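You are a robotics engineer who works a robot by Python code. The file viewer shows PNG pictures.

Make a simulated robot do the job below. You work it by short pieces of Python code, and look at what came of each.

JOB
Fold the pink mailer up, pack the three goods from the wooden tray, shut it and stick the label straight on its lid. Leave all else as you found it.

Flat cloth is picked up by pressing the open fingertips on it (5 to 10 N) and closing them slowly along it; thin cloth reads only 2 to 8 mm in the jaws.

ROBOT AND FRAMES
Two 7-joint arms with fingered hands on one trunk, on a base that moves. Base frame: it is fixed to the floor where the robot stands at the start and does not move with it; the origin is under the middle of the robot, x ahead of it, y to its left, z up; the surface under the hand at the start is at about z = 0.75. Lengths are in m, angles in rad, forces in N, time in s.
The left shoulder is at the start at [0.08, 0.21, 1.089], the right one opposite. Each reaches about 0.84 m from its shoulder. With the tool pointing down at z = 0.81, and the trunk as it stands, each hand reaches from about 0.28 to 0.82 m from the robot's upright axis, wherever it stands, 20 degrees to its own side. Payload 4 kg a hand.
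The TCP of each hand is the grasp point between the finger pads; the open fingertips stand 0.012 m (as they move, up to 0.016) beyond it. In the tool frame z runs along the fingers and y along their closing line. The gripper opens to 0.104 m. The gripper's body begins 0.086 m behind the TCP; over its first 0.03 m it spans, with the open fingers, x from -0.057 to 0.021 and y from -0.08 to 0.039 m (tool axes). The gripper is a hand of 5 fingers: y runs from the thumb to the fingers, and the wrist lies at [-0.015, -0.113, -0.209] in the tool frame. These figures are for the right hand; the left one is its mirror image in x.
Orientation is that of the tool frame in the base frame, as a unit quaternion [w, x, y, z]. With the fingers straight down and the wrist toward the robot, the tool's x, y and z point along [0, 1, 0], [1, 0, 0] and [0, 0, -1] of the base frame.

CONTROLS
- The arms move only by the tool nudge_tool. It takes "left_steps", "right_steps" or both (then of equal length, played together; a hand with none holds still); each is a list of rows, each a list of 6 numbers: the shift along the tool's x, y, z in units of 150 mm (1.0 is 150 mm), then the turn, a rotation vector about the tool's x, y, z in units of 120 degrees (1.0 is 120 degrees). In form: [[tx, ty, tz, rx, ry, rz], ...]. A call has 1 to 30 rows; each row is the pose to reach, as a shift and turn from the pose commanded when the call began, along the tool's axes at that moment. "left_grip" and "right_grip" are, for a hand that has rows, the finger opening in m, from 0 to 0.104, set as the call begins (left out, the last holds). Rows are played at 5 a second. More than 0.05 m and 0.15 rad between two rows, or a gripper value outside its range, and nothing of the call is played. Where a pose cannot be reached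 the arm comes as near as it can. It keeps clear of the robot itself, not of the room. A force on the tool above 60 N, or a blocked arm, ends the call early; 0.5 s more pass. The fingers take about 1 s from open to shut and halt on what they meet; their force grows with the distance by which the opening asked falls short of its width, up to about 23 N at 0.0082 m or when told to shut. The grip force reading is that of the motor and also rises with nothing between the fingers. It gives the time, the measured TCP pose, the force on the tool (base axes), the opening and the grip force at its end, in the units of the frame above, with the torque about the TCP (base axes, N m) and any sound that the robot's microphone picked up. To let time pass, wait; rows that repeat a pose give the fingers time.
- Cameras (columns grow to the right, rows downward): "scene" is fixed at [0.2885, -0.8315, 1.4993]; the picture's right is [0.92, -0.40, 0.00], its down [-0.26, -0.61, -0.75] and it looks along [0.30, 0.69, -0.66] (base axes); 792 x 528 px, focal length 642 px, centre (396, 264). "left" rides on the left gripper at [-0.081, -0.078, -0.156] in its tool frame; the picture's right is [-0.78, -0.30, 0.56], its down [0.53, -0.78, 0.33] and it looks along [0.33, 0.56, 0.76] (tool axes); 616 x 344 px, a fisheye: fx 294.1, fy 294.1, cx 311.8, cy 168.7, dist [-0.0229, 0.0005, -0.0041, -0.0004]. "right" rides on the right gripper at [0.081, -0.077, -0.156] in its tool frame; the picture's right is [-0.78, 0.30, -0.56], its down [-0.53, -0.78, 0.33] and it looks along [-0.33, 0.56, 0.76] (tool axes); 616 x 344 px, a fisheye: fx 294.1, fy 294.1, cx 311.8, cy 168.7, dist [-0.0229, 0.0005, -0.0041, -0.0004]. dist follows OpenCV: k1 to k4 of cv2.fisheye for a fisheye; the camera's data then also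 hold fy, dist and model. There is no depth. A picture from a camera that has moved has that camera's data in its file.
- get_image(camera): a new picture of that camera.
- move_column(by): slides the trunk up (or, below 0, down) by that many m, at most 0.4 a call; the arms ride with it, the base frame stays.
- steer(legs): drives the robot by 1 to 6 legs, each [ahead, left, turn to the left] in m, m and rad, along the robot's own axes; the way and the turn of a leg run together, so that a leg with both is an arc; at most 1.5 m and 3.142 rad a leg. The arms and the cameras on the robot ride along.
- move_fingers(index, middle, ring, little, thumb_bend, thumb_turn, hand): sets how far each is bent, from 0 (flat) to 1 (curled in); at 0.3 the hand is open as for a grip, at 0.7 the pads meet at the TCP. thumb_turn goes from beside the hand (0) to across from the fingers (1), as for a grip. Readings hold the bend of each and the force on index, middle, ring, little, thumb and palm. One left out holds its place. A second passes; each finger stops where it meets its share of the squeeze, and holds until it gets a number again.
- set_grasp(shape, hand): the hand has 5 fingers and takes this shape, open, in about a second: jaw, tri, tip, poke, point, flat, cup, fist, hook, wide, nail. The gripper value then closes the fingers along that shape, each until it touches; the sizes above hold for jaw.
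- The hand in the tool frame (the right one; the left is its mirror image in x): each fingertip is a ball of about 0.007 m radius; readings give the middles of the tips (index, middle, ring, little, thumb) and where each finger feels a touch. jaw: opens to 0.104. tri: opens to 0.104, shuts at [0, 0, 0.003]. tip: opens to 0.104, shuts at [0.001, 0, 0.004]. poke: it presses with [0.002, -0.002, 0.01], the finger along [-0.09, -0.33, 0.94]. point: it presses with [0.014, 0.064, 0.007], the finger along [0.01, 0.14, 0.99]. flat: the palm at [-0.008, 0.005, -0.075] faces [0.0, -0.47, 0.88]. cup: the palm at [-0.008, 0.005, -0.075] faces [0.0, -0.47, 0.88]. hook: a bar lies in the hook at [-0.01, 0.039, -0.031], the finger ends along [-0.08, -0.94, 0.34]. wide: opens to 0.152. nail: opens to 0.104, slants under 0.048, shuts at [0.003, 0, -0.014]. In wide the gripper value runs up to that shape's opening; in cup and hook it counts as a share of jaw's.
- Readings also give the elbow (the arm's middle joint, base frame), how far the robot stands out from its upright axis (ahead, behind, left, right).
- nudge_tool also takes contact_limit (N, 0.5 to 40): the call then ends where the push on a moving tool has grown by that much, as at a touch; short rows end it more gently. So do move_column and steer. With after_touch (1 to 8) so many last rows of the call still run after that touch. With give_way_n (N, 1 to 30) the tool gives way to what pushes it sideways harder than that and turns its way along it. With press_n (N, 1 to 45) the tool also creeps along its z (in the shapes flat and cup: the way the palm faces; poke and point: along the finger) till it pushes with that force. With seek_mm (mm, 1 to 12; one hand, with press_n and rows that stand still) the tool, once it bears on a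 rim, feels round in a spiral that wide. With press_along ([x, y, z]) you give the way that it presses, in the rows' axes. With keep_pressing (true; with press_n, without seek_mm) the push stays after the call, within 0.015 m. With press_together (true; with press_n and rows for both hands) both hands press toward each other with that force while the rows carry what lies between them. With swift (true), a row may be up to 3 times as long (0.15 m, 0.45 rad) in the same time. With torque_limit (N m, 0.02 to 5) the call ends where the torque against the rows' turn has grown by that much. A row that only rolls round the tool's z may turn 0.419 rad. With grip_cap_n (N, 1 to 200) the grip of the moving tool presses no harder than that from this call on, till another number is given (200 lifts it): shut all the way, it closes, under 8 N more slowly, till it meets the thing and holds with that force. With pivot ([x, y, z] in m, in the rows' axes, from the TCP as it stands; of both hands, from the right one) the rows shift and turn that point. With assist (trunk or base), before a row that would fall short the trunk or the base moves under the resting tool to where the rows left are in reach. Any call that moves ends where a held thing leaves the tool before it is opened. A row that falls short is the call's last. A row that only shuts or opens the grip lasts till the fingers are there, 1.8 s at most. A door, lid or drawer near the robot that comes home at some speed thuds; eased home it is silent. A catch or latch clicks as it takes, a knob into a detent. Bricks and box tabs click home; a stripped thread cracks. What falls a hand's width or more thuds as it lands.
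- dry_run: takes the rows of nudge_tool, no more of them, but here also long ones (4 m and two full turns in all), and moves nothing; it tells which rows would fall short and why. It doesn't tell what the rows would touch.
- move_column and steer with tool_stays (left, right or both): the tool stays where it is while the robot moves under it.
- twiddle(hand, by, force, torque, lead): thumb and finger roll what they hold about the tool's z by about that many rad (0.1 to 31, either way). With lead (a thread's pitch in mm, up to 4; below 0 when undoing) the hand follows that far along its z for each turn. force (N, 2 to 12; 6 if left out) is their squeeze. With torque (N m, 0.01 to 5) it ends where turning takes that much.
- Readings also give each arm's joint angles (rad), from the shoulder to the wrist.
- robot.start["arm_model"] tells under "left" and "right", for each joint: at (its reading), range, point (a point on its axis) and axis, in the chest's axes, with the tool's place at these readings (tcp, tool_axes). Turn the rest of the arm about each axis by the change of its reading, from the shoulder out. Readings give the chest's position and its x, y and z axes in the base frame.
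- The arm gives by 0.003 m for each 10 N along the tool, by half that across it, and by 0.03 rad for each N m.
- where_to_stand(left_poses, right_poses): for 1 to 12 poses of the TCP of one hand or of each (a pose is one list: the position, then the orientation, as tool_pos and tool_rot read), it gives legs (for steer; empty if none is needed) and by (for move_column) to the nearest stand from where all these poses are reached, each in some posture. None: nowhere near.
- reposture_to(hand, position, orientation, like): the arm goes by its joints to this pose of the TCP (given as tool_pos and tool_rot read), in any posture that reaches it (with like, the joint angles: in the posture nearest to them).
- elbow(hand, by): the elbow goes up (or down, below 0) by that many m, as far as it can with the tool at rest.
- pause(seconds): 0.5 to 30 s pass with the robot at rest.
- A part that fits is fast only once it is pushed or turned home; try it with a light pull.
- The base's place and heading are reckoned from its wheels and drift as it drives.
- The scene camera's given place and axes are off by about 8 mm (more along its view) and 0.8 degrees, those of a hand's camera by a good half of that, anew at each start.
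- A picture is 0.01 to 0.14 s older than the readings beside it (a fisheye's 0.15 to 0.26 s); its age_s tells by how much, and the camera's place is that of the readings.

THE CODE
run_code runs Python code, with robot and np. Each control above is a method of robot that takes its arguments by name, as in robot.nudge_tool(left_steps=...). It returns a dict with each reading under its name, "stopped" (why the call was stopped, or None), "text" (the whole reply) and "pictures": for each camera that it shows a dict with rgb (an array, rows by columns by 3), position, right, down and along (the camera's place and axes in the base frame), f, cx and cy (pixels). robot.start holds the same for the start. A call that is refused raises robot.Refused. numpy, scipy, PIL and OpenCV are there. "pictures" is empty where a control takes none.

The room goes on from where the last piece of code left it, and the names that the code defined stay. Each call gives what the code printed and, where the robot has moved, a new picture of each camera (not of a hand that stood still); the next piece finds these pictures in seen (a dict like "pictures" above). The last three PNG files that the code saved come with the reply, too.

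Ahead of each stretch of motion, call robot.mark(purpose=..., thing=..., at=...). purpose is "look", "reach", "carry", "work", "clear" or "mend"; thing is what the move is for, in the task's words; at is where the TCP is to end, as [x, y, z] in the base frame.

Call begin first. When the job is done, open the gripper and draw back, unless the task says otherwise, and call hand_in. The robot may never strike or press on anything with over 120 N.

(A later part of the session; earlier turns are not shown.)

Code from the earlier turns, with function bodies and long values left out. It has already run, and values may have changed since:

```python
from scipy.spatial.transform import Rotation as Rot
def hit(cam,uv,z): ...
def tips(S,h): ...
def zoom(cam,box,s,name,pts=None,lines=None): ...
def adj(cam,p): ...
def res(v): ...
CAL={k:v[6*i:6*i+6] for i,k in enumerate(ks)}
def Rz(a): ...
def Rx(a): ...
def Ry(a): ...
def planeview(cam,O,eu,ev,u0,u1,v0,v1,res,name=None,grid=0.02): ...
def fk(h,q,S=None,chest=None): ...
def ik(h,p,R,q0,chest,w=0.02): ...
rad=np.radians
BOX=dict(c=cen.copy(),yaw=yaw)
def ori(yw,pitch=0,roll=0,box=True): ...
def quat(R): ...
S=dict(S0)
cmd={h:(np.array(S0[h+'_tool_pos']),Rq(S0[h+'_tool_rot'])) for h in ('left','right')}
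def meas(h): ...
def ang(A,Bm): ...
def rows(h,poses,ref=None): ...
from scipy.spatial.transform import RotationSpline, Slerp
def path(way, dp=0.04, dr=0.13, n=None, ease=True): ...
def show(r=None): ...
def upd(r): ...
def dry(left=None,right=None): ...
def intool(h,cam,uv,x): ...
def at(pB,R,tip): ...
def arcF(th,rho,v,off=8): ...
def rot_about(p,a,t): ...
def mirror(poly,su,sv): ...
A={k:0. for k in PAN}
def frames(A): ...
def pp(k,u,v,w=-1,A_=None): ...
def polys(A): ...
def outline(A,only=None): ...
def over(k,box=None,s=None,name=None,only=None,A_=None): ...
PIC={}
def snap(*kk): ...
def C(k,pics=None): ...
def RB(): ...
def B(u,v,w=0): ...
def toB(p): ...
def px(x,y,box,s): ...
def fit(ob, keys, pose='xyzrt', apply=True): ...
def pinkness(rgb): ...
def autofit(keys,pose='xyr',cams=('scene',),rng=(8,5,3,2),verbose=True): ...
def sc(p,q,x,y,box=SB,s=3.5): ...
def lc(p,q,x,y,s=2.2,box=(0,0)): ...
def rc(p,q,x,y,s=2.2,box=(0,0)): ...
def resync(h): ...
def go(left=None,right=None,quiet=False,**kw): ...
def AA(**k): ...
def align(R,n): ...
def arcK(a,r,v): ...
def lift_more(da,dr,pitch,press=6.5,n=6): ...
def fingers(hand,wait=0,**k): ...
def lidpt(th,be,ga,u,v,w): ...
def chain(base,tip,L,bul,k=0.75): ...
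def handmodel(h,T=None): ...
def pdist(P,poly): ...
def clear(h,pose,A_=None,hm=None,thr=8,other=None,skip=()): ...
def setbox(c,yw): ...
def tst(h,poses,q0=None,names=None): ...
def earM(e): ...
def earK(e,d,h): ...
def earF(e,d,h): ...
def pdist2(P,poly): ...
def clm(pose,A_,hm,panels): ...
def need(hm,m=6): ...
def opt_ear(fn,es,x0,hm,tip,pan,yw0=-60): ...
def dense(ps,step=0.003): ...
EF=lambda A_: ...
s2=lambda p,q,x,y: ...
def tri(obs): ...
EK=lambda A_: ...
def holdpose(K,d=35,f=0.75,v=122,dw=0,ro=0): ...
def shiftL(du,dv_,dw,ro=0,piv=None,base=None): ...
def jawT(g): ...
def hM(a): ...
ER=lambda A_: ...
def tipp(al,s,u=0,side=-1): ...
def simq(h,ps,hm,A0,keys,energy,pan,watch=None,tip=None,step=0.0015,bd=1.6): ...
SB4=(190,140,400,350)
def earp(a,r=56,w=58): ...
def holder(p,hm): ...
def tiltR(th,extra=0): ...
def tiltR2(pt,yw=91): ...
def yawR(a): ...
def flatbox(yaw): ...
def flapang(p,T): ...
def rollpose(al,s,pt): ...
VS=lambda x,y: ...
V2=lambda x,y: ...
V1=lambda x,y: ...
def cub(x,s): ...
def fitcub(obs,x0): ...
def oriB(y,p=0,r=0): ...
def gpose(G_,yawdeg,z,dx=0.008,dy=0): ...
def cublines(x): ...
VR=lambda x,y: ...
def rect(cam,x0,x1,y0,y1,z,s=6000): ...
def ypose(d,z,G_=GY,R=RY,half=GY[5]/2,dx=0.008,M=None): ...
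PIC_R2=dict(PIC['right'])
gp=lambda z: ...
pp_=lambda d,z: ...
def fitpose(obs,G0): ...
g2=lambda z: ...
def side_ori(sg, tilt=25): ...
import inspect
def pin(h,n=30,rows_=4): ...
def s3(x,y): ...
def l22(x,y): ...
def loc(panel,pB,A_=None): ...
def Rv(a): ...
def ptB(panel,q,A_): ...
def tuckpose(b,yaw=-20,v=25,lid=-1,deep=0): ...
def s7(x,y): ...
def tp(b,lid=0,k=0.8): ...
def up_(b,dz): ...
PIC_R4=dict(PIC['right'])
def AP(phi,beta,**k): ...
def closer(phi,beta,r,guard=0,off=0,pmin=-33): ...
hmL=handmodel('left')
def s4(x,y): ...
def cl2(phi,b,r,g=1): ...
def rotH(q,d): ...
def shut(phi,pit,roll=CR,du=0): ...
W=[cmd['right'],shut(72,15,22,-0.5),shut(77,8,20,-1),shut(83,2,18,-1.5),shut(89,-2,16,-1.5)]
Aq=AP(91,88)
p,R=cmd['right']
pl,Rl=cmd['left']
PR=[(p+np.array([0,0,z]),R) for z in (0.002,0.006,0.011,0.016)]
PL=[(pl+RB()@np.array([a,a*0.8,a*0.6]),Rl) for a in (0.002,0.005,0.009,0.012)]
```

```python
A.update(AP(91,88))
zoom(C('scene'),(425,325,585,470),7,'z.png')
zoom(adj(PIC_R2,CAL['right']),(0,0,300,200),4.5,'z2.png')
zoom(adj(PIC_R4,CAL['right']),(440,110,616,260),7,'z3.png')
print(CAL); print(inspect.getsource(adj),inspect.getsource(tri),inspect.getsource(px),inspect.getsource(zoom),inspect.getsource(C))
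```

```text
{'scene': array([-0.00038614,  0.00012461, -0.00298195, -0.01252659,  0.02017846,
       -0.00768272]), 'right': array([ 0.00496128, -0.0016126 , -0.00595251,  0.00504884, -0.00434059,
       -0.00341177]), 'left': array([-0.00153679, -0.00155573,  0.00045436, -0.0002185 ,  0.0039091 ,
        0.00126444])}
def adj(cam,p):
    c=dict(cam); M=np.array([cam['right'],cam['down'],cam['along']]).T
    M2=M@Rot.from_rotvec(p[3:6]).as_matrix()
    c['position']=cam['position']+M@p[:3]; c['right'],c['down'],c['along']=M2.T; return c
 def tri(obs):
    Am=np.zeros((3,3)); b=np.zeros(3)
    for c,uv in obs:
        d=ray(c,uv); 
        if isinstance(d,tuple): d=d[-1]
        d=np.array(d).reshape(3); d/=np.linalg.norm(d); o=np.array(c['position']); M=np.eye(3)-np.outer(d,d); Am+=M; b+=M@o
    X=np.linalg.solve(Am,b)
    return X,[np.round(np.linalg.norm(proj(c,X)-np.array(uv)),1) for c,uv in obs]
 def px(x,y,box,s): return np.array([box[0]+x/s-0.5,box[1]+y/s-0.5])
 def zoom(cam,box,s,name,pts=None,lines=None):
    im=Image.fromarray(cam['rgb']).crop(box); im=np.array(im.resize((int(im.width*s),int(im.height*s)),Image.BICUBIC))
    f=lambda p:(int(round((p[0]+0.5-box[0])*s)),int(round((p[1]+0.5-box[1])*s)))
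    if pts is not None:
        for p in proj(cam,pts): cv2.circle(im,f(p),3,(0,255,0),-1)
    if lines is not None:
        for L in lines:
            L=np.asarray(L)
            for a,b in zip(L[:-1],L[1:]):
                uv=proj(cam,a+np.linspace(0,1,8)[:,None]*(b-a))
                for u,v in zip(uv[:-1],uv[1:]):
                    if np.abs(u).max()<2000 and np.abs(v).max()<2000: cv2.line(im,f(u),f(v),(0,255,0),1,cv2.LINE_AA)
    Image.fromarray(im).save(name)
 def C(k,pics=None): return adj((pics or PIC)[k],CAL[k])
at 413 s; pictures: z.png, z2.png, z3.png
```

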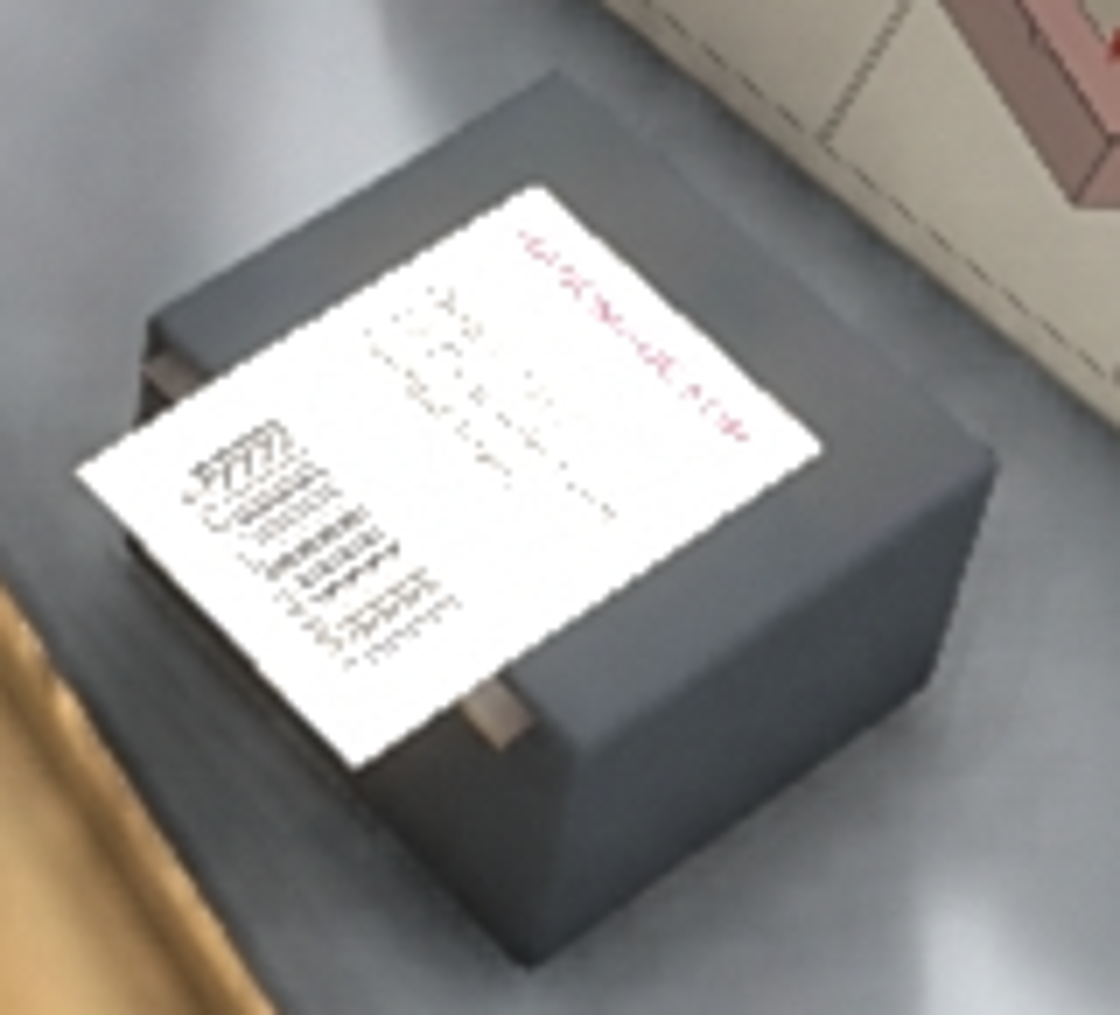

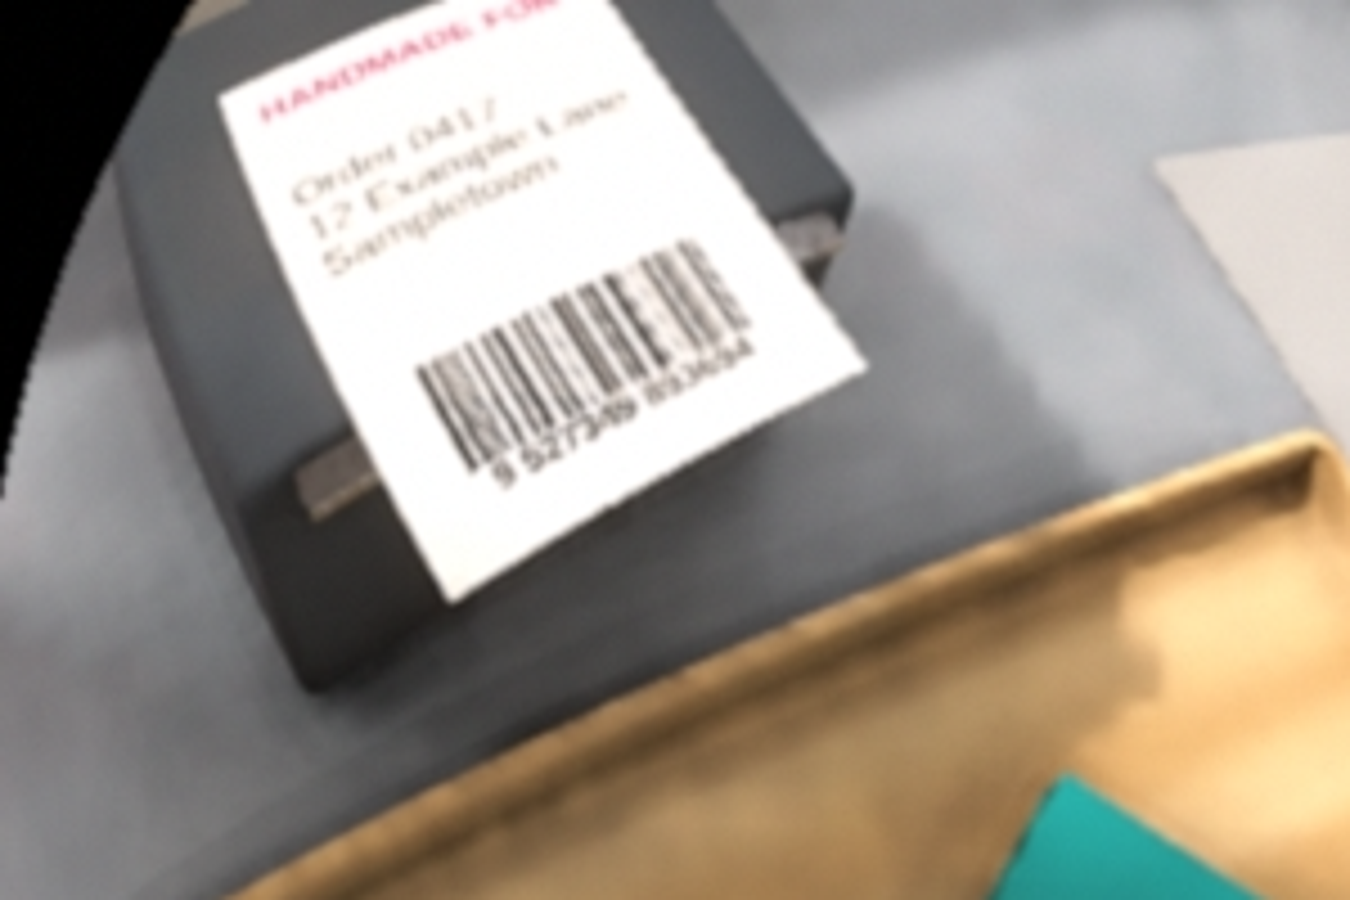

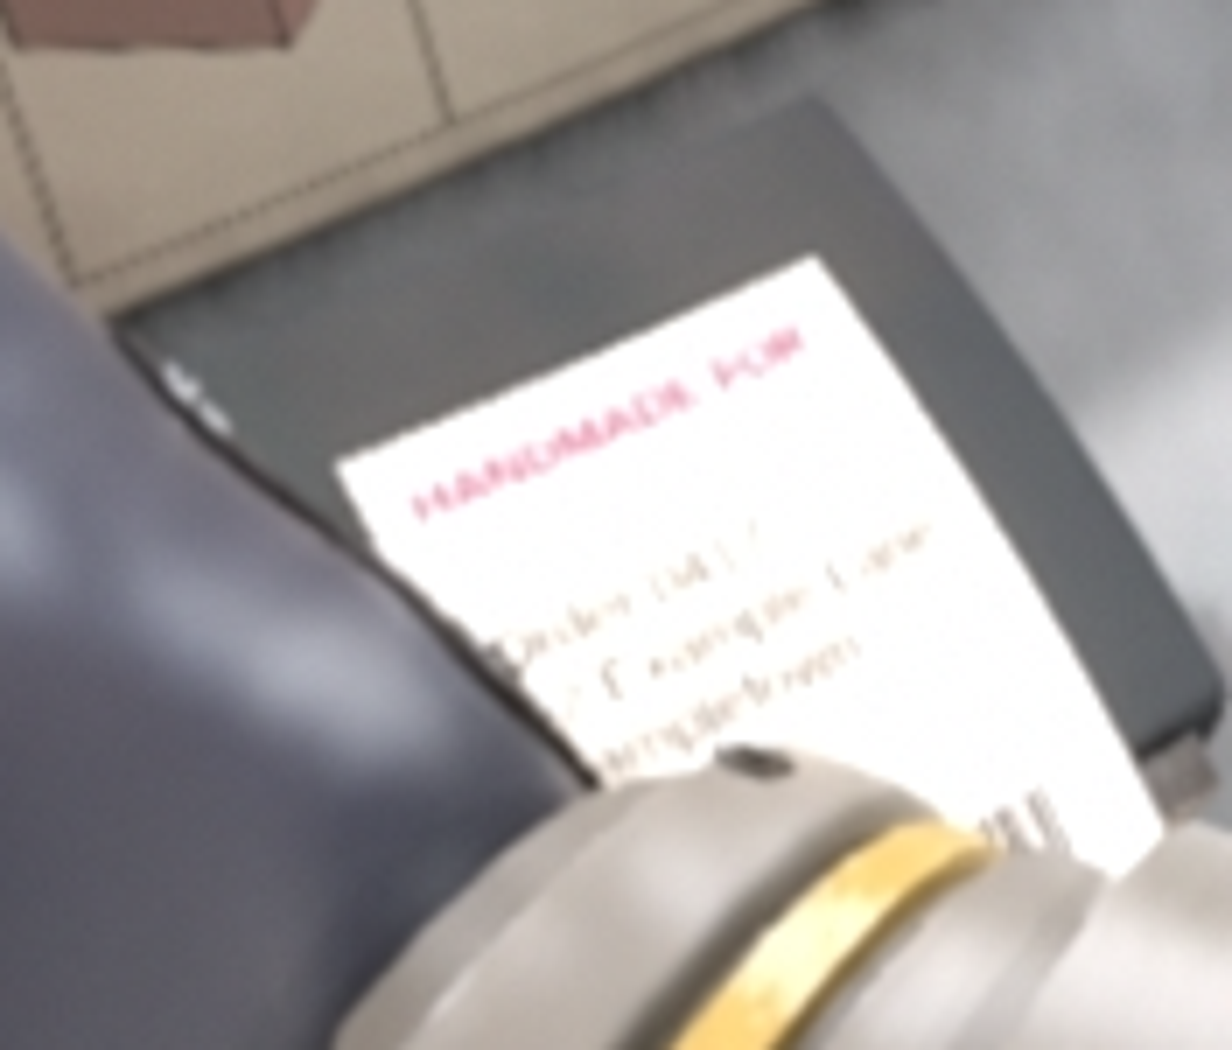

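```python
cS=C('scene'); c2=adj(PIC_R2,CAL['right']); c4=adj(PIC_R4,CAL['right'])
a=lambda x,y:(cS,px(x,y,(425,325),7)); b=lambda x,y:(c2,px(x,y,(0,0),4.5)); d=lambda x,y:(c4,px(x,y,(440,110),7))
PT={'freeL':[a(74,471),b(450,604)],'freeR':[a(355,771),b(869,366)],'farL':[a(536,182),b(219,96),d(334,463)],'farR':[a(824,448),d(816,254)],
 'lipR':[a(503,750),b(843,243)],'lipR_in':[a(536,720),b(827,213)],'lipL':[a(143,372),b(315,521)],'topFR':[a(583,745),b(853,192),d(1222,685)],'topFL':[a(150,320),b(245,490)],'botFL':[a(124,540),b(310,692)]}
P3={}
for k,o in PT.items():
    X,e=tri(o); P3[k]=X; print(k,X.round(4),e)
print(hit(cS,px(530,968,(425,325),7),0.75))
for p,q in (('freeL','freeR'),('farL','farR'),('freeL','farL'),('freeR','farR')):
    v=P3[q]-P3[p]; print(p,q,round(np.linalg.norm(v)*1000,1),round(np.degrees(np.arctan2(v[1],v[0])),1))
```

```text
freeL [ 0.5474 -0.4033  0.8248] [np.float64(0.1), np.float64(0.1)]
freeR [ 0.5645 -0.4788  0.8241] [np.float64(0.3), np.float64(0.3)]
farL [ 0.6574 -0.3805  0.8289] [np.float64(0.9), np.float64(1.8), np.float64(2.1)]
farR [ 0.6742 -0.4559  0.8284] [np.float64(0.9), np.float64(1.3)]
lipR [ 0.591  -0.4846  0.8227] [np.float64(0.3), np.float64(0.4)]
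lipR_in [ 0.5977 -0.483   0.8248] [np.float64(0.3), np.float64(0.6)]
lipL [ 0.5699 -0.3867  0.8221] [np.float64(0.4), np.float64(0.9)]
topFR [ 0.6019 -0.4908  0.8248] [np.float64(0.9), np.float64(1.7), np.float64(1.1)]
topFL [ 0.5768 -0.3771  0.8242] [np.float64(0.4), np.float64(0.6)]
botFL [ 0.5775 -0.3757  0.7515] [np.float64(0.2), np.float64(0.2)]
[ 0.60388749 -0.48990071  0.75      ]
freeL freeR 77.4 -77.3
farL farR 77.3 -77.5
freeL farL 112.5 11.7
freeR farR 112.2 11.8
at 413 s; pictures: none, as the robot has not moved
```

```python
LY=rad(12.0); LE=np.array([np.cos(LY),np.sin(LY),0]); LN=np.array([-np.sin(LY),np.cos(LY),0])
LF=(P3['freeL']+P3['freeR'])/2; LF[2]=0.8258
def palmup(yaw,tilt,psi=0):
    # label frame: e along the label (yaw, tilted nose down), n its top normal; hand turned by psi about n
    M=Rz(yaw)@Ry(rad(tilt))@Rz(rad(psi)); z=M[:,0]; y=-M[:,2]; return np.c_[np.cross(y,z),y,z]
print(Ry(0.1)@np.array([1,0,0]))
rim=[hit(cS,np.array(u),0.769) for u in ([402,377],[450,454],[497,527])]; print(np.round(rim,3))
PINCH=np.array([0,0,0.0035])
for psi in (0,20,35):
    Rp=palmup(LY,10,psi); pk=(LF+0.0125*LE-Rp@PINCH,Rp)
    Rl=palmup(BOX['yaw'],17,psi); pl=at((54-98.5*np.cos(rad(17)),0,76+98.5*np.sin(rad(17))),Rl,PINCH)
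    hm=handmodel('right',jawT(0.022)); X=pk[0]+hm[1]@Rp.T; i=(X[:,2]-hm[2]).argmin()
    print('psi',psi,'lowest',hm[0][i],X[i].round(3),(X[i,2]-hm[2][i]).round(4),'| lid:',clear('right',pl,A,handmodel('right',jawT(0.0)),thr=10))
    p0,R0=cmd['right']; ax=R0@np.array([0,0.605,0.796]); Rmid=Rot.from_rotvec(ax*rad(90)).as_matrix()@R0
    if (Rmid[2,0]<0): Rmid=Rot.from_rotvec(-ax*rad(90)).as_matrix()@R0
    tst('right',[((p0+pk[0])/2+[0,0,0.08],Rmid),(pk[0]-0.05*LE,Rp),pk,((pk[0]+pl[0])/2+[0,0,0.06],Slerp([0,1],Rot.from_matrix(np.array([Rp,Rl])))(0.5).as_matrix()),pl])
print(S['right_joint angles'])
```

```text
[ 0.99500417  0.         -0.09983342]
[[ 0.537 -0.326  0.769]
 [ 0.543 -0.462  0.769]
 [ 0.549 -0.569  0.769]]
psi 0 lowest ring0 [ 0.52  -0.421  0.794] 0.7858 | lid: ring0/F:1 lit0/F:3 mid0/F:3 lit1/F:4 ring1/lid:5 ring1/tuck:5 ring1/F:5 ring0/lid:5 ring0/tuck:5 idx0/F:6 mid0/lid:7 mid0/tuck:7 mid1/lid:7 mid1/tuck:7 mid1/F:7 lit1/lid:8 lit1/tuck:8 idx0/lid:8 idx0/tuck:8 idx1/lid:8 idx1/tuck:8 idx1/F:9 lit0/lid:10 lit0/tuck:10
right 0 [ 0.501 -0.227  0.922] err 0.0000 0.000 [ 1.26  0.35 -1.08  1.89  0.6  -1.4   1.66] elb [ 0.09 -0.31  0.93] wr [ 0.35 -0.31  1.09]
right 1 [ 0.516 -0.45   0.826] err 0.0000 0.000 [ 1.36  0.37 -0.76  1.37  0.83 -1.15  2.21] elb [ 0.08 -0.31  0.93] wr [ 0.33 -0.47  0.97]
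right 2 [ 0.565 -0.439  0.826] err 0.0000 0.000 [ 1.19  0.47 -0.76  1.25  0.85 -1.04  2.32] elb [ 0.11 -0.33  0.95] wr [ 0.38 -0.46  0.97]
right 3 [ 0.504 -0.233  0.902] err 0.0001 0.001 [ 1.76 -0.21 -1.56  1.98 -0.02 -1.32  2.83] elb [ 0.07 -0.14  0.93] wr [ 0.33 -0.23  1.06]
right 4 [ 0.443 -0.026  0.858] err 0.0055 0.061 [ 1.34 -1.15 -1.13  1.79 -0.92 -0.65  3.  ] elb [-0.    0.06  1.11] wr [ 0.28 -0.01  1.03]
psi 20 lowest ring0 [ 0.517 -0.437  0.795] 0.787 | lid: ring0/F:3 mid0/F:4 ring1/F:4 idx0/lid:6 idx0/tuck:6 idx0/F:6 mid1/F:7 idx1/lid:7 mid1/lid:7 mid1/tuck:7 mid0/lid:8 mid0/tuck:8 idx1/tuck:8 ring1/lid:8 ring1/tuck:8 lit1/F:9
right 0 [ 0.501 -0.228  0.922] err 0.0000 0.000 [ 1.26  0.35 -1.08  1.89  0.6  -1.4   1.66] elb [ 0.09 -0.31  0.93] wr [ 0.35 -0.31  1.09]
right 1 [ 0.516 -0.451  0.826] err 0.0000 0.000 [ 1.26  0.6  -0.69  1.06  1.11 -1.36  1.85] elb [ 0.11 -0.36  0.96] wr [ 0.35 -0.54  0.97]
right 2 [ 0.565 -0.44   0.826] err 0.0000 0.000 [ 1.11  0.69 -0.68  0.92  1.15 -1.26  1.88] elb [ 0.15 -0.38  0.98] wr [ 0.4  -0.53  0.97]
right 3 [ 0.504 -0.234  0.902] err 0.0000 0.000 [ 1.04  0.13 -0.77  1.9   0.54 -1.43  2.62] elb [ 0.08 -0.24  0.92] wr [ 0.34 -0.3   1.06]
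right 4 [ 0.443 -0.027  0.858] err 0.0000 0.000 [ 1.08 -0.57 -1.27  1.91 -0.37 -1.07  3.  ] elb [-0.02 -0.07  0.97] wr [ 0.28 -0.06  1.03]
psi 35 lowest ring0 [ 0.517 -0.449  0.796] 0.7873 | lid: mid0/F:3 idx0/lid:4 ring0/F:4 ring1/F:5 idx1/lid:5 idx0/tuck:6 idx0/F:6 mid0/lid:6 mid0/tuck:6 mid1/lid:7 mid1/tuck:7 mid1/F:7 idx1/tuck:9 ring1/lid:10 ring1/tuck:10
right 0 [ 0.502 -0.228  0.922] err 0.0000 0.000 [ 1.26  0.36 -1.08  1.89  0.6  -1.4   1.66] elb [ 0.09 -0.31  0.93] wr [ 0.35 -0.31  1.09]
right 1 [ 0.517 -0.451  0.826] err 0.0001 0.000 [ 1.12  0.79 -0.62  0.71  1.22 -1.51  1.56] elb [ 0.16 -0.4   1.  ] wr [ 0.39 -0.59  0.97]
right 2 [ 0.566 -0.441  0.826] err 0.0000 0.000 [ 0.96  0.9  -0.59  0.51  1.26 -1.42  1.54] elb [ 0.2  -0.4   1.02] wr [ 0.43 -0.58  0.97]
right 3 [ 0.505 -0.235  0.902] err 0.0000 0.000 [ 1.    0.26 -0.64  1.74  0.81 -1.56  2.37] elb [ 0.1  -0.27  0.93] wr [ 0.36 -0.35  1.05]
right 4 [ 0.444 -0.028  0.858] err 0.0000 0.000 [ 0.75 -0.23 -1.01  1.93  0.12 -1.18  2.92] elb [ 0.01 -0.17  0.93] wr [ 0.29 -0.12  1.02]
[0.747, 0.604, -1.618, 1.888, 0.199, -1.288, 1.155]
at 413 s; pictures: none, as the robot has not moved
```

```python
p0,R0=cmd['right']; ax=R0@np.array([0,0.605,0.796])
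for psi in (25,32,40):
    Rp=palmup(LY,10,psi); pk=(LF+0.0125*LE-Rp@PINCH,Rp)
    Rl=palmup(BOX['yaw'],18,psi); pl=at((54-98.5*np.cos(rad(18)),0,76+98.5*np.sin(rad(18))),Rl,PINCH)
    print(psi,'turn',round(np.degrees(ang(R0,Rp))))
    sl=Slerp([0,1],Rot.from_matrix(np.array([R0,Rp])))
    back=(pl[0]-0.05*RB()[:,0]+np.array([0,0,0.015]),Rl)
    seq=[((p0+pk[0])/2+[-0.03,0,0.06],sl(0.5).as_matrix()),(pk[0]-0.05*LE,Rp),pk,(pk[0]-0.02*LE+[0,0,0.06],Rp),((pk[0]+pl[0])/2+[0,0,0.06],Slerp([0,1],Rot.from_matrix(np.array([Rp,Rl])))(0.5).as_matrix()),pl,back]
    print('mid x axis',sl(0.5).as_matrix()[:,0].round(2)); dry(None,seq)
    tst('right',seq)
```

```text
25 turn 145
mid x axis [0.81 0.16 0.56]
right hand would fall short: row 7 (row 7: the arm would meet the robot's body; short by 0.007 m and 0.0 rad; another posture of the arm reaches the last pose; with assist the robot looks for a place from which the rows are in reach)
right fingertips at the last pose, as now bent (base frame): [[0.385, -0.024, 0.834], [0.38, -0.007, 0.837], [0.372, 0.008, 0.839], [0.355, 0.018, 0.844], [0.411, -0.021, 0.918]]
right 0 [ 0.472 -0.228  0.902] err 0.0000 0.000 [ 1.34  0.43 -1.13  1.81  0.8  -1.46  1.28] elb [ 0.09 -0.33  0.94] wr [ 0.36 -0.34  1.08]
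right 1 [ 0.517 -0.451  0.826] err 0.0000 0.000 [ 1.25  0.68 -0.75  0.96  1.21 -1.38  1.76] elb [ 0.12 -0.38  0.98] wr [ 0.36 -0.56  0.97]
right 2 [ 0.565 -0.441  0.826] err 0.0000 0.000 [ 1.09  0.76 -0.73  0.8   1.25 -1.29  1.78] elb [ 0.16 -0.39  0.99] wr [ 0.41 -0.55  0.97]
right 3 [ 0.546 -0.445  0.886] err 0.0000 0.000 [ 1.19  0.76 -0.73  1.03  1.22 -1.43  1.93] elb [ 0.14 -0.4   0.99] wr [ 0.39 -0.55  1.03]
right 4 [ 0.505 -0.234  0.903] err 0.0000 0.000 [ 1.14  0.2  -0.86  1.85  0.66 -1.46  2.57] elb [ 0.08 -0.26  0.92] wr [ 0.34 -0.32  1.06]
right 5 [ 0.444 -0.028  0.86 ] err 0.0000 0.000 [ 1.03 -0.43 -1.27  1.93 -0.2  -1.17  3.  ] elb [-0.   -0.11  0.95] wr [ 0.28 -0.08  1.03]
right 6 [ 0.394 -0.021  0.875] err 0.0000 0.000 [ 0.8  -0.6  -1.08  2.07 -0.3  -1.13  2.97] elb [-0.06 -0.1   0.98] wr [ 0.23 -0.07  1.04]
32 turn 141
mid x axis [0.82 0.22 0.53]
every row is in reach
right fingertips at the last pose, as now bent (base frame): [[0.385, -0.023, 0.834], [0.379, -0.008, 0.837], [0.369, 0.006, 0.84], [0.351, 0.014, 0.845], [0.411, -0.021, 0.918]]
right 0 [ 0.472 -0.228  0.902] err 0.0000 0.000 [ 1.29  0.5  -1.11  1.76  0.86 -1.49  1.26] elb [ 0.1  -0.35  0.95] wr [ 0.37 -0.35  1.08]
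right 1 [ 0.517 -0.451  0.826] err 0.0000 0.000 [ 1.19  0.77 -0.73  0.79  1.27 -1.45  1.63] elb [ 0.14 -0.4   0.99] wr [ 0.38 -0.58  0.97]
right 2 [ 0.566 -0.441  0.826] err 0.0000 0.000 [ 1.02  0.86 -0.7   0.61  1.32 -1.37  1.62] elb [ 0.18 -0.4   1.01] wr [ 0.43 -0.57  0.97]
right 3 [ 0.546 -0.445  0.886] err 0.0000 0.000 [ 1.14  0.85 -0.72  0.87  1.29 -1.5   1.78] elb [ 0.16 -0.41  1.01] wr [ 0.41 -0.57  1.03]
right 4 [ 0.505 -0.235  0.903] err 0.0000 0.000 [ 1.13  0.27 -0.82  1.78  0.8  -1.51  2.46] elb [ 0.09 -0.28  0.93] wr [ 0.36 -0.34  1.06]
right 5 [ 0.444 -0.028  0.86 ] err 0.0000 0.000 [ 0.87 -0.25 -1.14  1.94  0.03 -1.21  2.98] elb [ 0.01 -0.16  0.93] wr [ 0.29 -0.11  1.03]
right 6 [ 0.394 -0.021  0.875] err 0.0000 0.000 [ 0.7  -0.48 -0.97  2.09 -0.08 -1.19  2.89] elb [-0.05 -0.13  0.96] wr [ 0.24 -0.1   1.04]
40 turn 136
mid x axis [0.82 0.28 0.5 ]
every row is in reach
right fingertips at the last pose, as now bent (base frame): [[0.386, -0.023, 0.834], [0.378, -0.009, 0.837], [0.366, 0.004, 0.841], [0.347, 0.009, 0.846], [0.411, -0.021, 0.918]]
right 0 [ 0.472 -0.228  0.902] err 0.0000 0.000 [ 1.23  0.56 -1.09  1.71  0.92 -1.53  1.23] elb [ 0.11 -0.36  0.96] wr [ 0.38 -0.35  1.09]
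right 1 [ 0.517 -0.452  0.826] err 0.0001 0.000 [ 1.09  0.89 -0.71  0.56  1.33 -1.53  1.45] elb [ 0.17 -0.41  1.02] wr [ 0.4  -0.6   0.97]
right 2 [ 0.566 -0.441  0.826] err 0.0000 0.000 [ 0.9   1.01 -0.67  0.29  1.38 -1.45  1.39] elb [ 0.22 -0.41  1.05] wr [ 0.45 -0.59  0.97]
right 3 [ 0.546 -0.445  0.886] err 0.0000 0.000 [ 1.05  0.95 -0.69  0.65  1.34 -1.58  1.61] elb [ 0.18 -0.42  1.03] wr [ 0.43 -0.6   1.03]
right 4 [ 0.505 -0.235  0.903] err 0.0000 0.000 [ 1.1   0.35 -0.78  1.68  0.94 -1.56  2.34] elb [ 0.11 -0.3   0.93] wr [ 0.37 -0.36  1.05]
right 5 [ 0.444 -0.029  0.86 ] err 0.0000 0.000 [ 0.85 -0.2  -1.04  1.92  0.24 -1.25  2.8 ] elb [ 0.02 -0.17  0.93] wr [ 0.3  -0.13  1.02]
right 6 [ 0.395 -0.022  0.875] err 0.0000 0.000 [ 0.72 -0.43 -0.88  2.09  0.14 -1.26  2.69] elb [-0.04 -0.13  0.95] wr [ 0.25 -0.13  1.04]
at 413 s; pictures: scene
```

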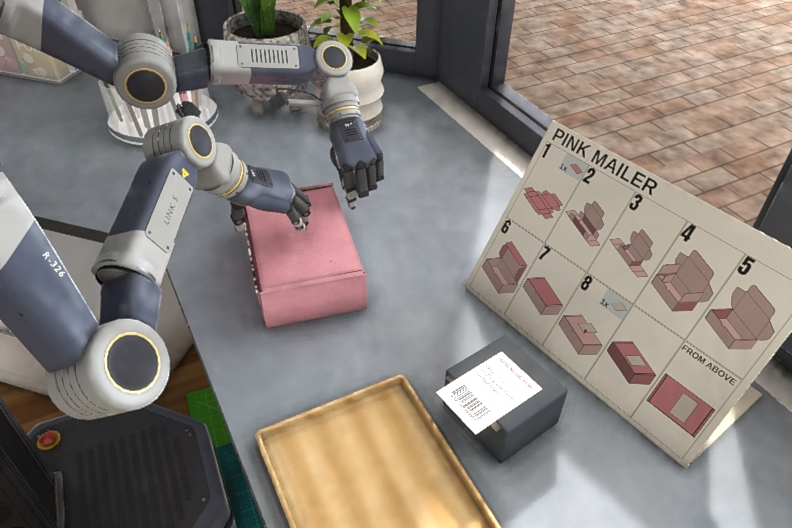

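```python
PSI=33
Rp=palmup(LY,10,PSI); pk=(LF+0.0125*LE-Rp@PINCH,Rp)
preL=(pk[0]-0.055*LE+np.array([0,0,0.038]),Rp)
resync('right'); p0,R0=cmd['right']; sl=Slerp([0,1],Rot.from_matrix(np.array([R0,Rp])))
W=[cmd['right'],(p0+np.array([0.003,-0.04,0.035]),sl(0.13).as_matrix()),(np.array([0.465,-0.235,0.905]),sl(0.55).as_matrix()),preL]
PR=path(W,dp=0.035,dr=0.14); hmR=handmodel('right')
for q in PR:
    X=q[0]+hmR[1]@q[1].T
    print(q[0].round(3),'low %.3f'%(X[:,2]-hmR[2]).min(),clear('right',q,A,hmR,thr=20,other=(hmL,meas('left'))))
dry(None,PR)
```

```text
[ 0.437 -0.02   0.865] low 0.846 ring2/lid:20
[ 0.438 -0.035  0.881] low 0.859 
[ 0.44  -0.053  0.892] low 0.865 
[ 0.442 -0.074  0.896] low 0.864 
[ 0.445 -0.097  0.898] low 0.863 
[ 0.448 -0.121  0.901] low 0.861 
[ 0.451 -0.146  0.902] low 0.859 
[ 0.455 -0.173  0.904] low 0.857 
[ 0.459 -0.199  0.905] low 0.854 
[ 0.463 -0.225  0.905] low 0.852 
[ 0.468 -0.251  0.905] low 0.850 
[ 0.473 -0.278  0.903] low 0.847 
[ 0.478 -0.305  0.9  ] low 0.843 
[ 0.484 -0.332  0.895] low 0.838 
[ 0.49  -0.36   0.889] low 0.833 
[ 0.496 -0.388  0.882] low 0.827 
[ 0.503 -0.416  0.875] low 0.820 
[ 0.509 -0.441  0.868] low 0.814 
[ 0.512 -0.452  0.864] low 0.811 
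every row is in reach
right fingertips at the last pose, as now bent (base frame): [[0.513, -0.456, 0.822], [0.501, -0.444, 0.824], [0.486, -0.434, 0.825], [0.466, -0.434, 0.827], [0.523, -0.449, 0.909]]
at 413 s; pictures: scene
```

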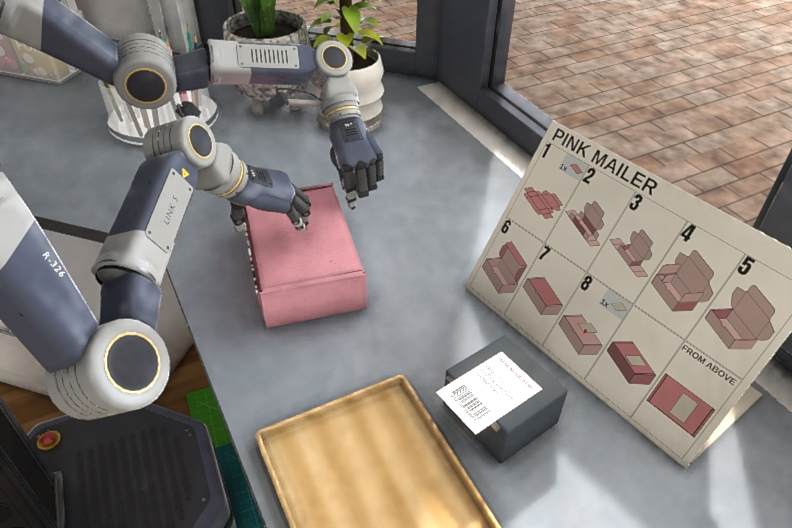

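```python
robot.mark(purpose='reach',thing='label',at=[float(x) for x in pk[0]])
go(right=PR)
r=upd(robot.set_grasp(shape='tip',hand='right')); show(r); print(S['right_fingertips'],S['right_bend'])
snap('scene','right','left')
LAB=np.array([LF+0.038*LN,LF-0.038*LN,LF-0.038*LN+0.111*LE,LF+0.038*LN+0.111*LE,LF+0.038*LN])
zoom(C('right'),(0,0,616,344),2.2,'r.png',lines=[LAB]); zoom(C('scene'),SB4,5,'z.png',lines=outline(A,['lid','F','oR','oL']))
```

```text
t 418.1 stopped: None
left B [99.7 60.5 70.6] xyz [0.5933 0.0145 0.8231] F [-0.1, 0.0, -0.5] gap 0.0001 ff [0.0, 0.1, 0.0, 0.0, 0.1, 0.0] elb [0.3163, 0.1985, 1.0369] err [ 0.5 -0.3  1. ] 0.006
right B [  83.1 -413.9  113.3] xyz [ 0.5132 -0.4534  0.8658] F [0.1, -0.2, 0.1] gap 0.0748 ff [0.0, 0.1, 0.0, 0.1, 0.0, 0.1] elb [0.1321, -0.4076, 1.002] err [ 1.3 -1.1  1.5] 0.008
  > right joints allow a turn about the tool's z of: [0.698, -2.443]
  > stops so far: 1, the hardest at 63 N
t 419.0 stopped: None
left B [99.7 60.5 70.6] xyz [0.5933 0.0145 0.8231] F [-1.2, -0.3, -0.3] gap 0.0001 ff [0.0, 0.1, 0.0, 0.0, 0.1, 0.0] elb [0.3163, 0.1985, 1.0369] err [ 0.5 -0.3  1. ] 0.007
right B [  83.  -413.8  113.4] xyz [ 0.5131 -0.4532  0.8659] F [-0.7, -0.3, -0.6] gap 0.1041 ff [0.1, 0.1, 0.1, 0.0, 0.1, 0.0] elb [0.1321, -0.4076, 1.002] err [ 1.2 -0.9  1.6] 0.008
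  > stops so far: 1, the hardest at 63 N
[[-0.0004, 0.0594, 0.0028], [-0.0094, -0.0039, -0.0451], [-0.0251, -0.0071, -0.0529], [-0.0359, -0.0097, -0.0575], [-0.0008, -0.0595, 0.0024]] [0.3, 0.92, 0.93, 0.93, 0.33, 0.97]
at 419 s; pictures: scene, right, r.png, z.png
```

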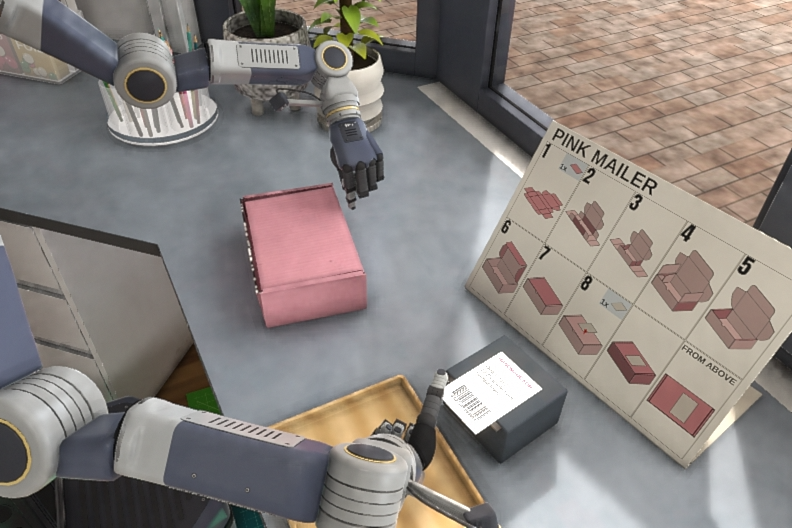

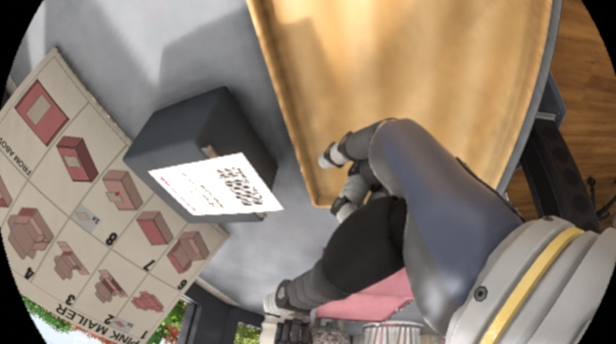

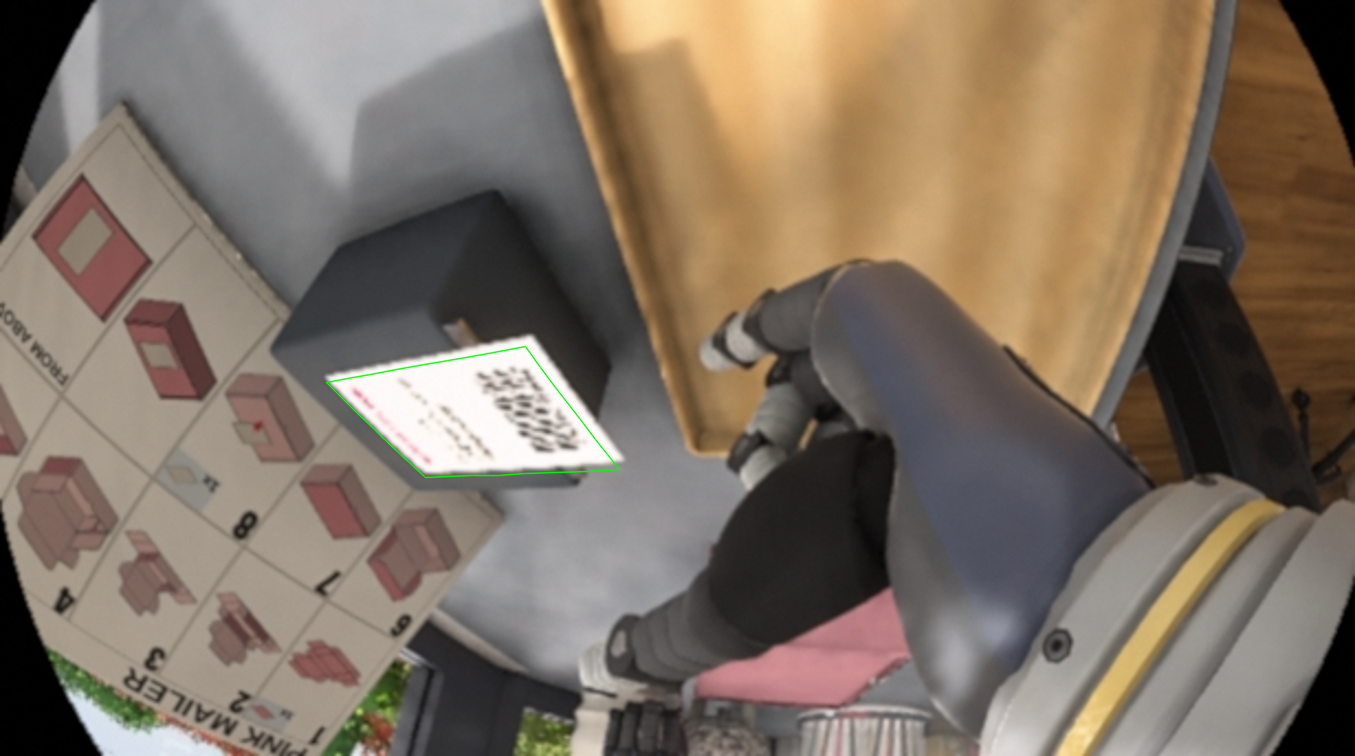

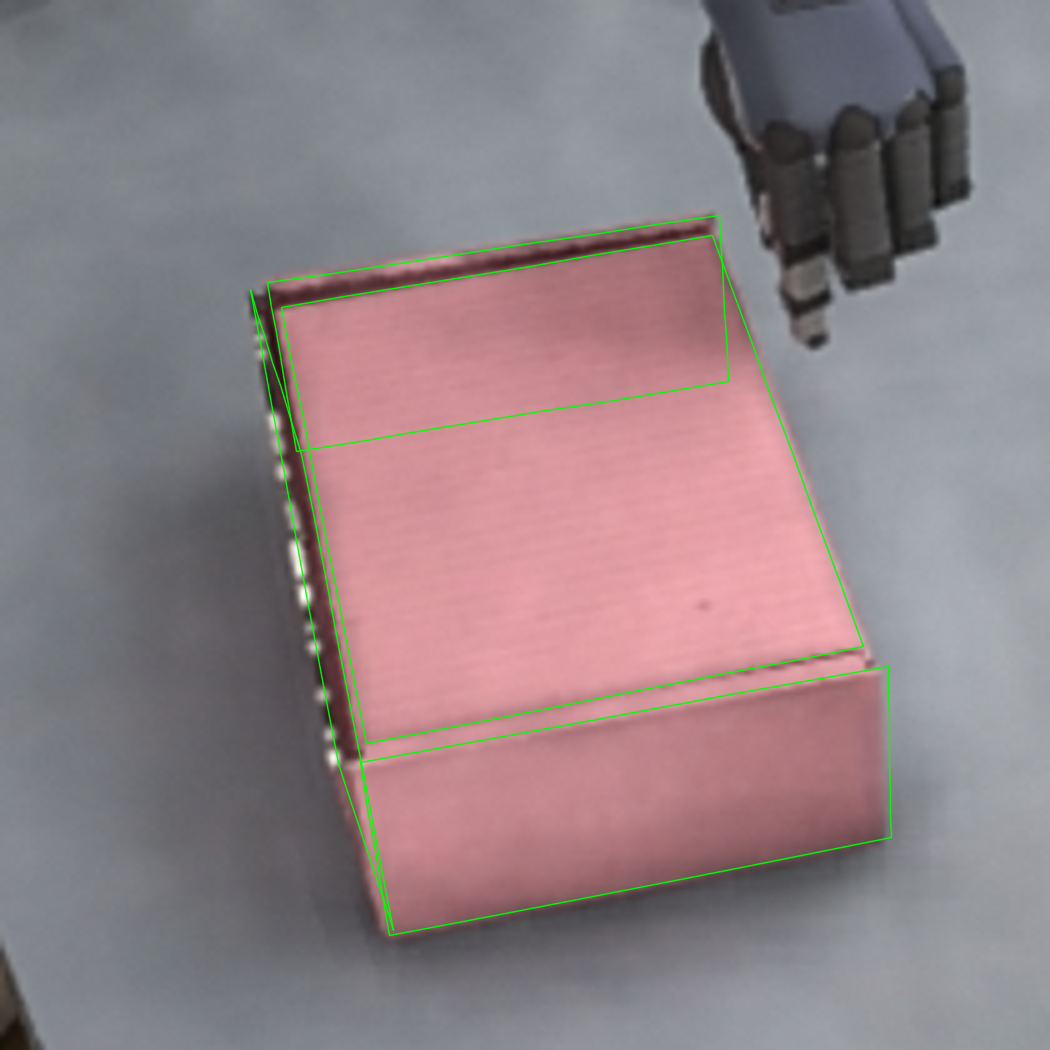

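```python
PIC_R5=dict(PIC['right']); PIC_S5=dict(PIC['scene']); c5=adj(PIC_R5,CAL['right'])
zoom(c5,(130,130,300,230),8,'r.png')
e=lambda x,y:(c5,l22(x,y))
for k,o in (('freeR',e(533,336)),('freeL',e(626,461)),('farR',e(326,378)),('farL',e(425,474))):
    print(k,tri(PT[k]+[o]),tri([PT[k][0],o]),tri([PT[k][1],o]))
```

```text
freeR (array([ 0.56383414, -0.47872616,  0.82278962]), [np.float64(0.7), np.float64(2.0), np.float64(3.1)]) (array([ 0.56566565, -0.47512349,  0.81776838]), [np.float64(1.0), np.float64(1.6)]) (array([ 0.56344039, -0.47893548,  0.82262028]), [np.float64(2.6), np.float64(2.5)])
freeL (array([ 0.54745151, -0.40293694,  0.82252561]), [np.float64(0.8), np.float64(1.9), np.float64(2.0)]) (array([ 0.54820232, -0.40001606,  0.81965021]), [np.float64(0.8), np.float64(1.1)]) (array([ 0.54720982, -0.4033846 ,  0.82216613]), [np.float64(2.3), np.float64(1.5)])
farR (array([ 0.67468883, -0.4556814 ,  0.82577066]), [np.float64(1.8), np.float64(1.2), np.float64(2.3)]) (array([ 0.68071411, -0.44987207,  0.81916541]), [np.float64(0.2), np.float64(0.3)]) (array([ 0.67356102, -0.4564689 ,  0.82528928]), [np.float64(1.6), np.float64(1.4)])
farL (array([ 0.65892266, -0.38015816,  0.82600604]), [np.float64(1.5), np.float64(1.5), np.float64(2.5), np.float64(2.0)]) (array([ 0.66346949, -0.3738975 ,  0.82025042]), [np.float64(0.3), np.float64(0.3)]) (array([ 0.66036937, -0.37868121,  0.82403799]), [np.float64(1.9), np.float64(1.3)])
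at 419 s; pictures: r.png
```

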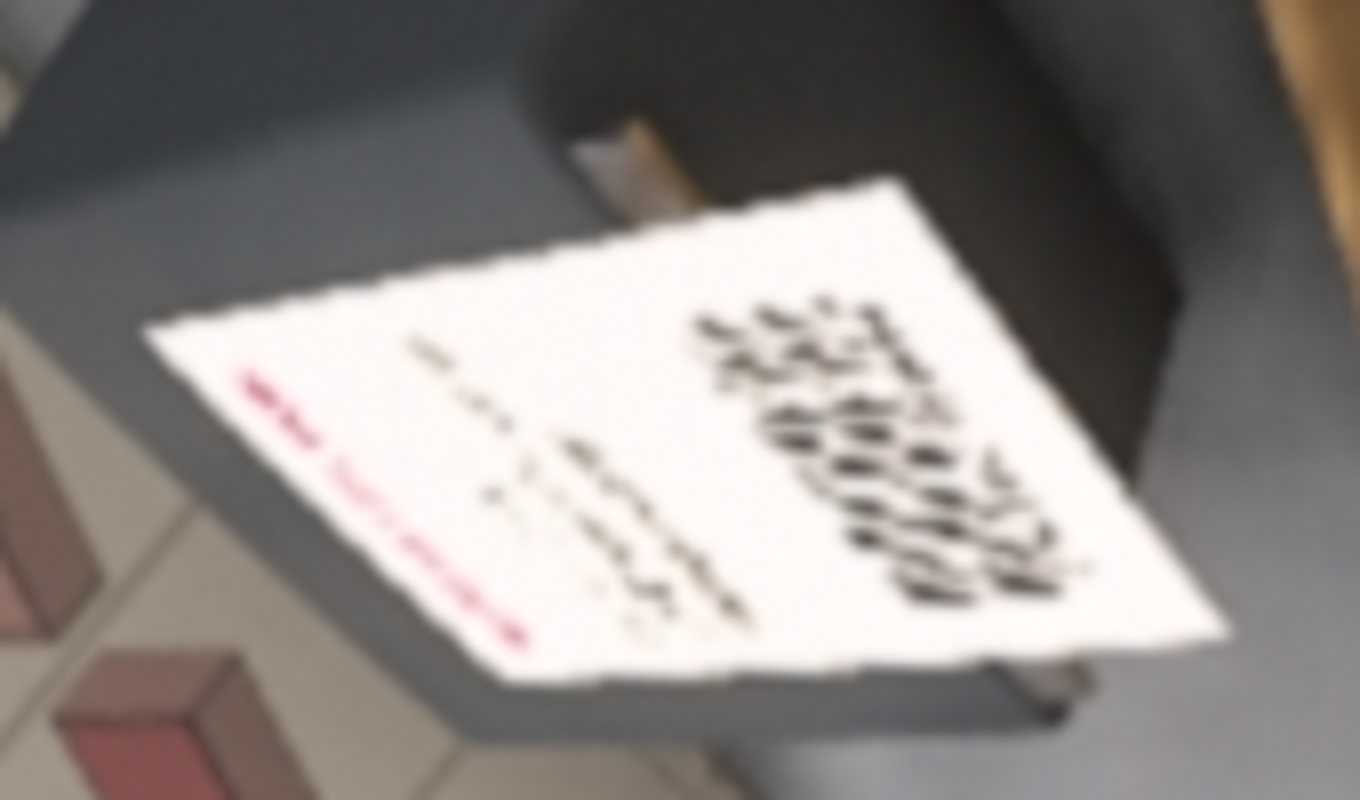

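```python
LF=np.array([0.5557,-0.4408,0.8225]); PINCH=np.array([0.0005,0,0.0038])
pk=(LF+0.0125*LE-Rp@PINCH,Rp)
resync('right')
PR=path([cmd['right'],(pk[0]-0.038*LE+np.array([0,0,0.016]),Rp),(pk[0]-0.022*LE+np.array([0,0,0.002]),Rp),pk],dp=0.013)
robot.mark(purpose='reach',thing='label',at=[float(x) for x in pk[0]])
go(right=PR,right_grip=0.024)
T=tips(S,'right'); print(S['right_fingertips'],[(round((t-LF)@LE*1000,1),round((t-LF)@LN*1000,1),round((t-LF)[2]*1000,1)) for t in T])
snap('scene','right')
LAB=np.array([LF+0.038*LN,LF-0.038*LN,LF-0.038*LN+0.111*LE,LF+0.038*LN+0.111*LE,LF+0.038*LN])
zoom(C('right'),(120,110,420,300),4.5,'r.png',lines=[LAB],pts=[LF+0.0125*LE,T[0],T[4]]); zoom(C('scene'),(400,325,585,490),6,'z.png',lines=[LAB],pts=[LF+0.0125*LE,T[0],T[4]])
```

```text
t 421.0 stopped: None
left B [99.8 60.5 70.5] xyz [0.5934 0.0145 0.823 ] F [0.6, 0.0, -0.1] gap 0.0001 ff [0.0, 0.1, 0.1, 0.1, 0.0, 0.0] elb [0.3166, 0.2008, 1.0381] err [ 0.6 -0.3  0.9] 0.007
right B [ 132.8 -393.9   70. ] xyz [ 0.5652 -0.4402  0.8225] F [0.5, -0.1, -0.1] gap 0.0221 ff [0.0, 0.0, 0.0, 0.0, 0.0, 0.1] elb [0.1811, -0.4025, 1.0144] err [ 0.3  0.3 -0.6] 0.003
  > right joints allow a turn about the tool's z of: [0.349, -2.094]
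  > stops so far: 1, the hardest at 63 N
[[-0.0003, 0.0195, 0.004], [-0.0095, -0.0042, -0.047], [-0.0249, -0.0081, -0.0555], [-0.0359, -0.0091, -0.0624], [-0.0002, -0.0206, 0.003]] [(np.float64(9.2), np.float64(1.1), np.float64(-19.8)), (np.float64(-33.8), np.float64(-19.0), np.float64(11.8)), (np.float64(-48.4), np.float64(-10.8), np.float64(18.3)), (np.float64(-59.8), np.float64(-5.3), np.float64(21.3)), (np.float64(15.3), np.float64(0.4), np.float64(19.9))]
at 421 s; pictures: scene, right, r.png, z.png
```

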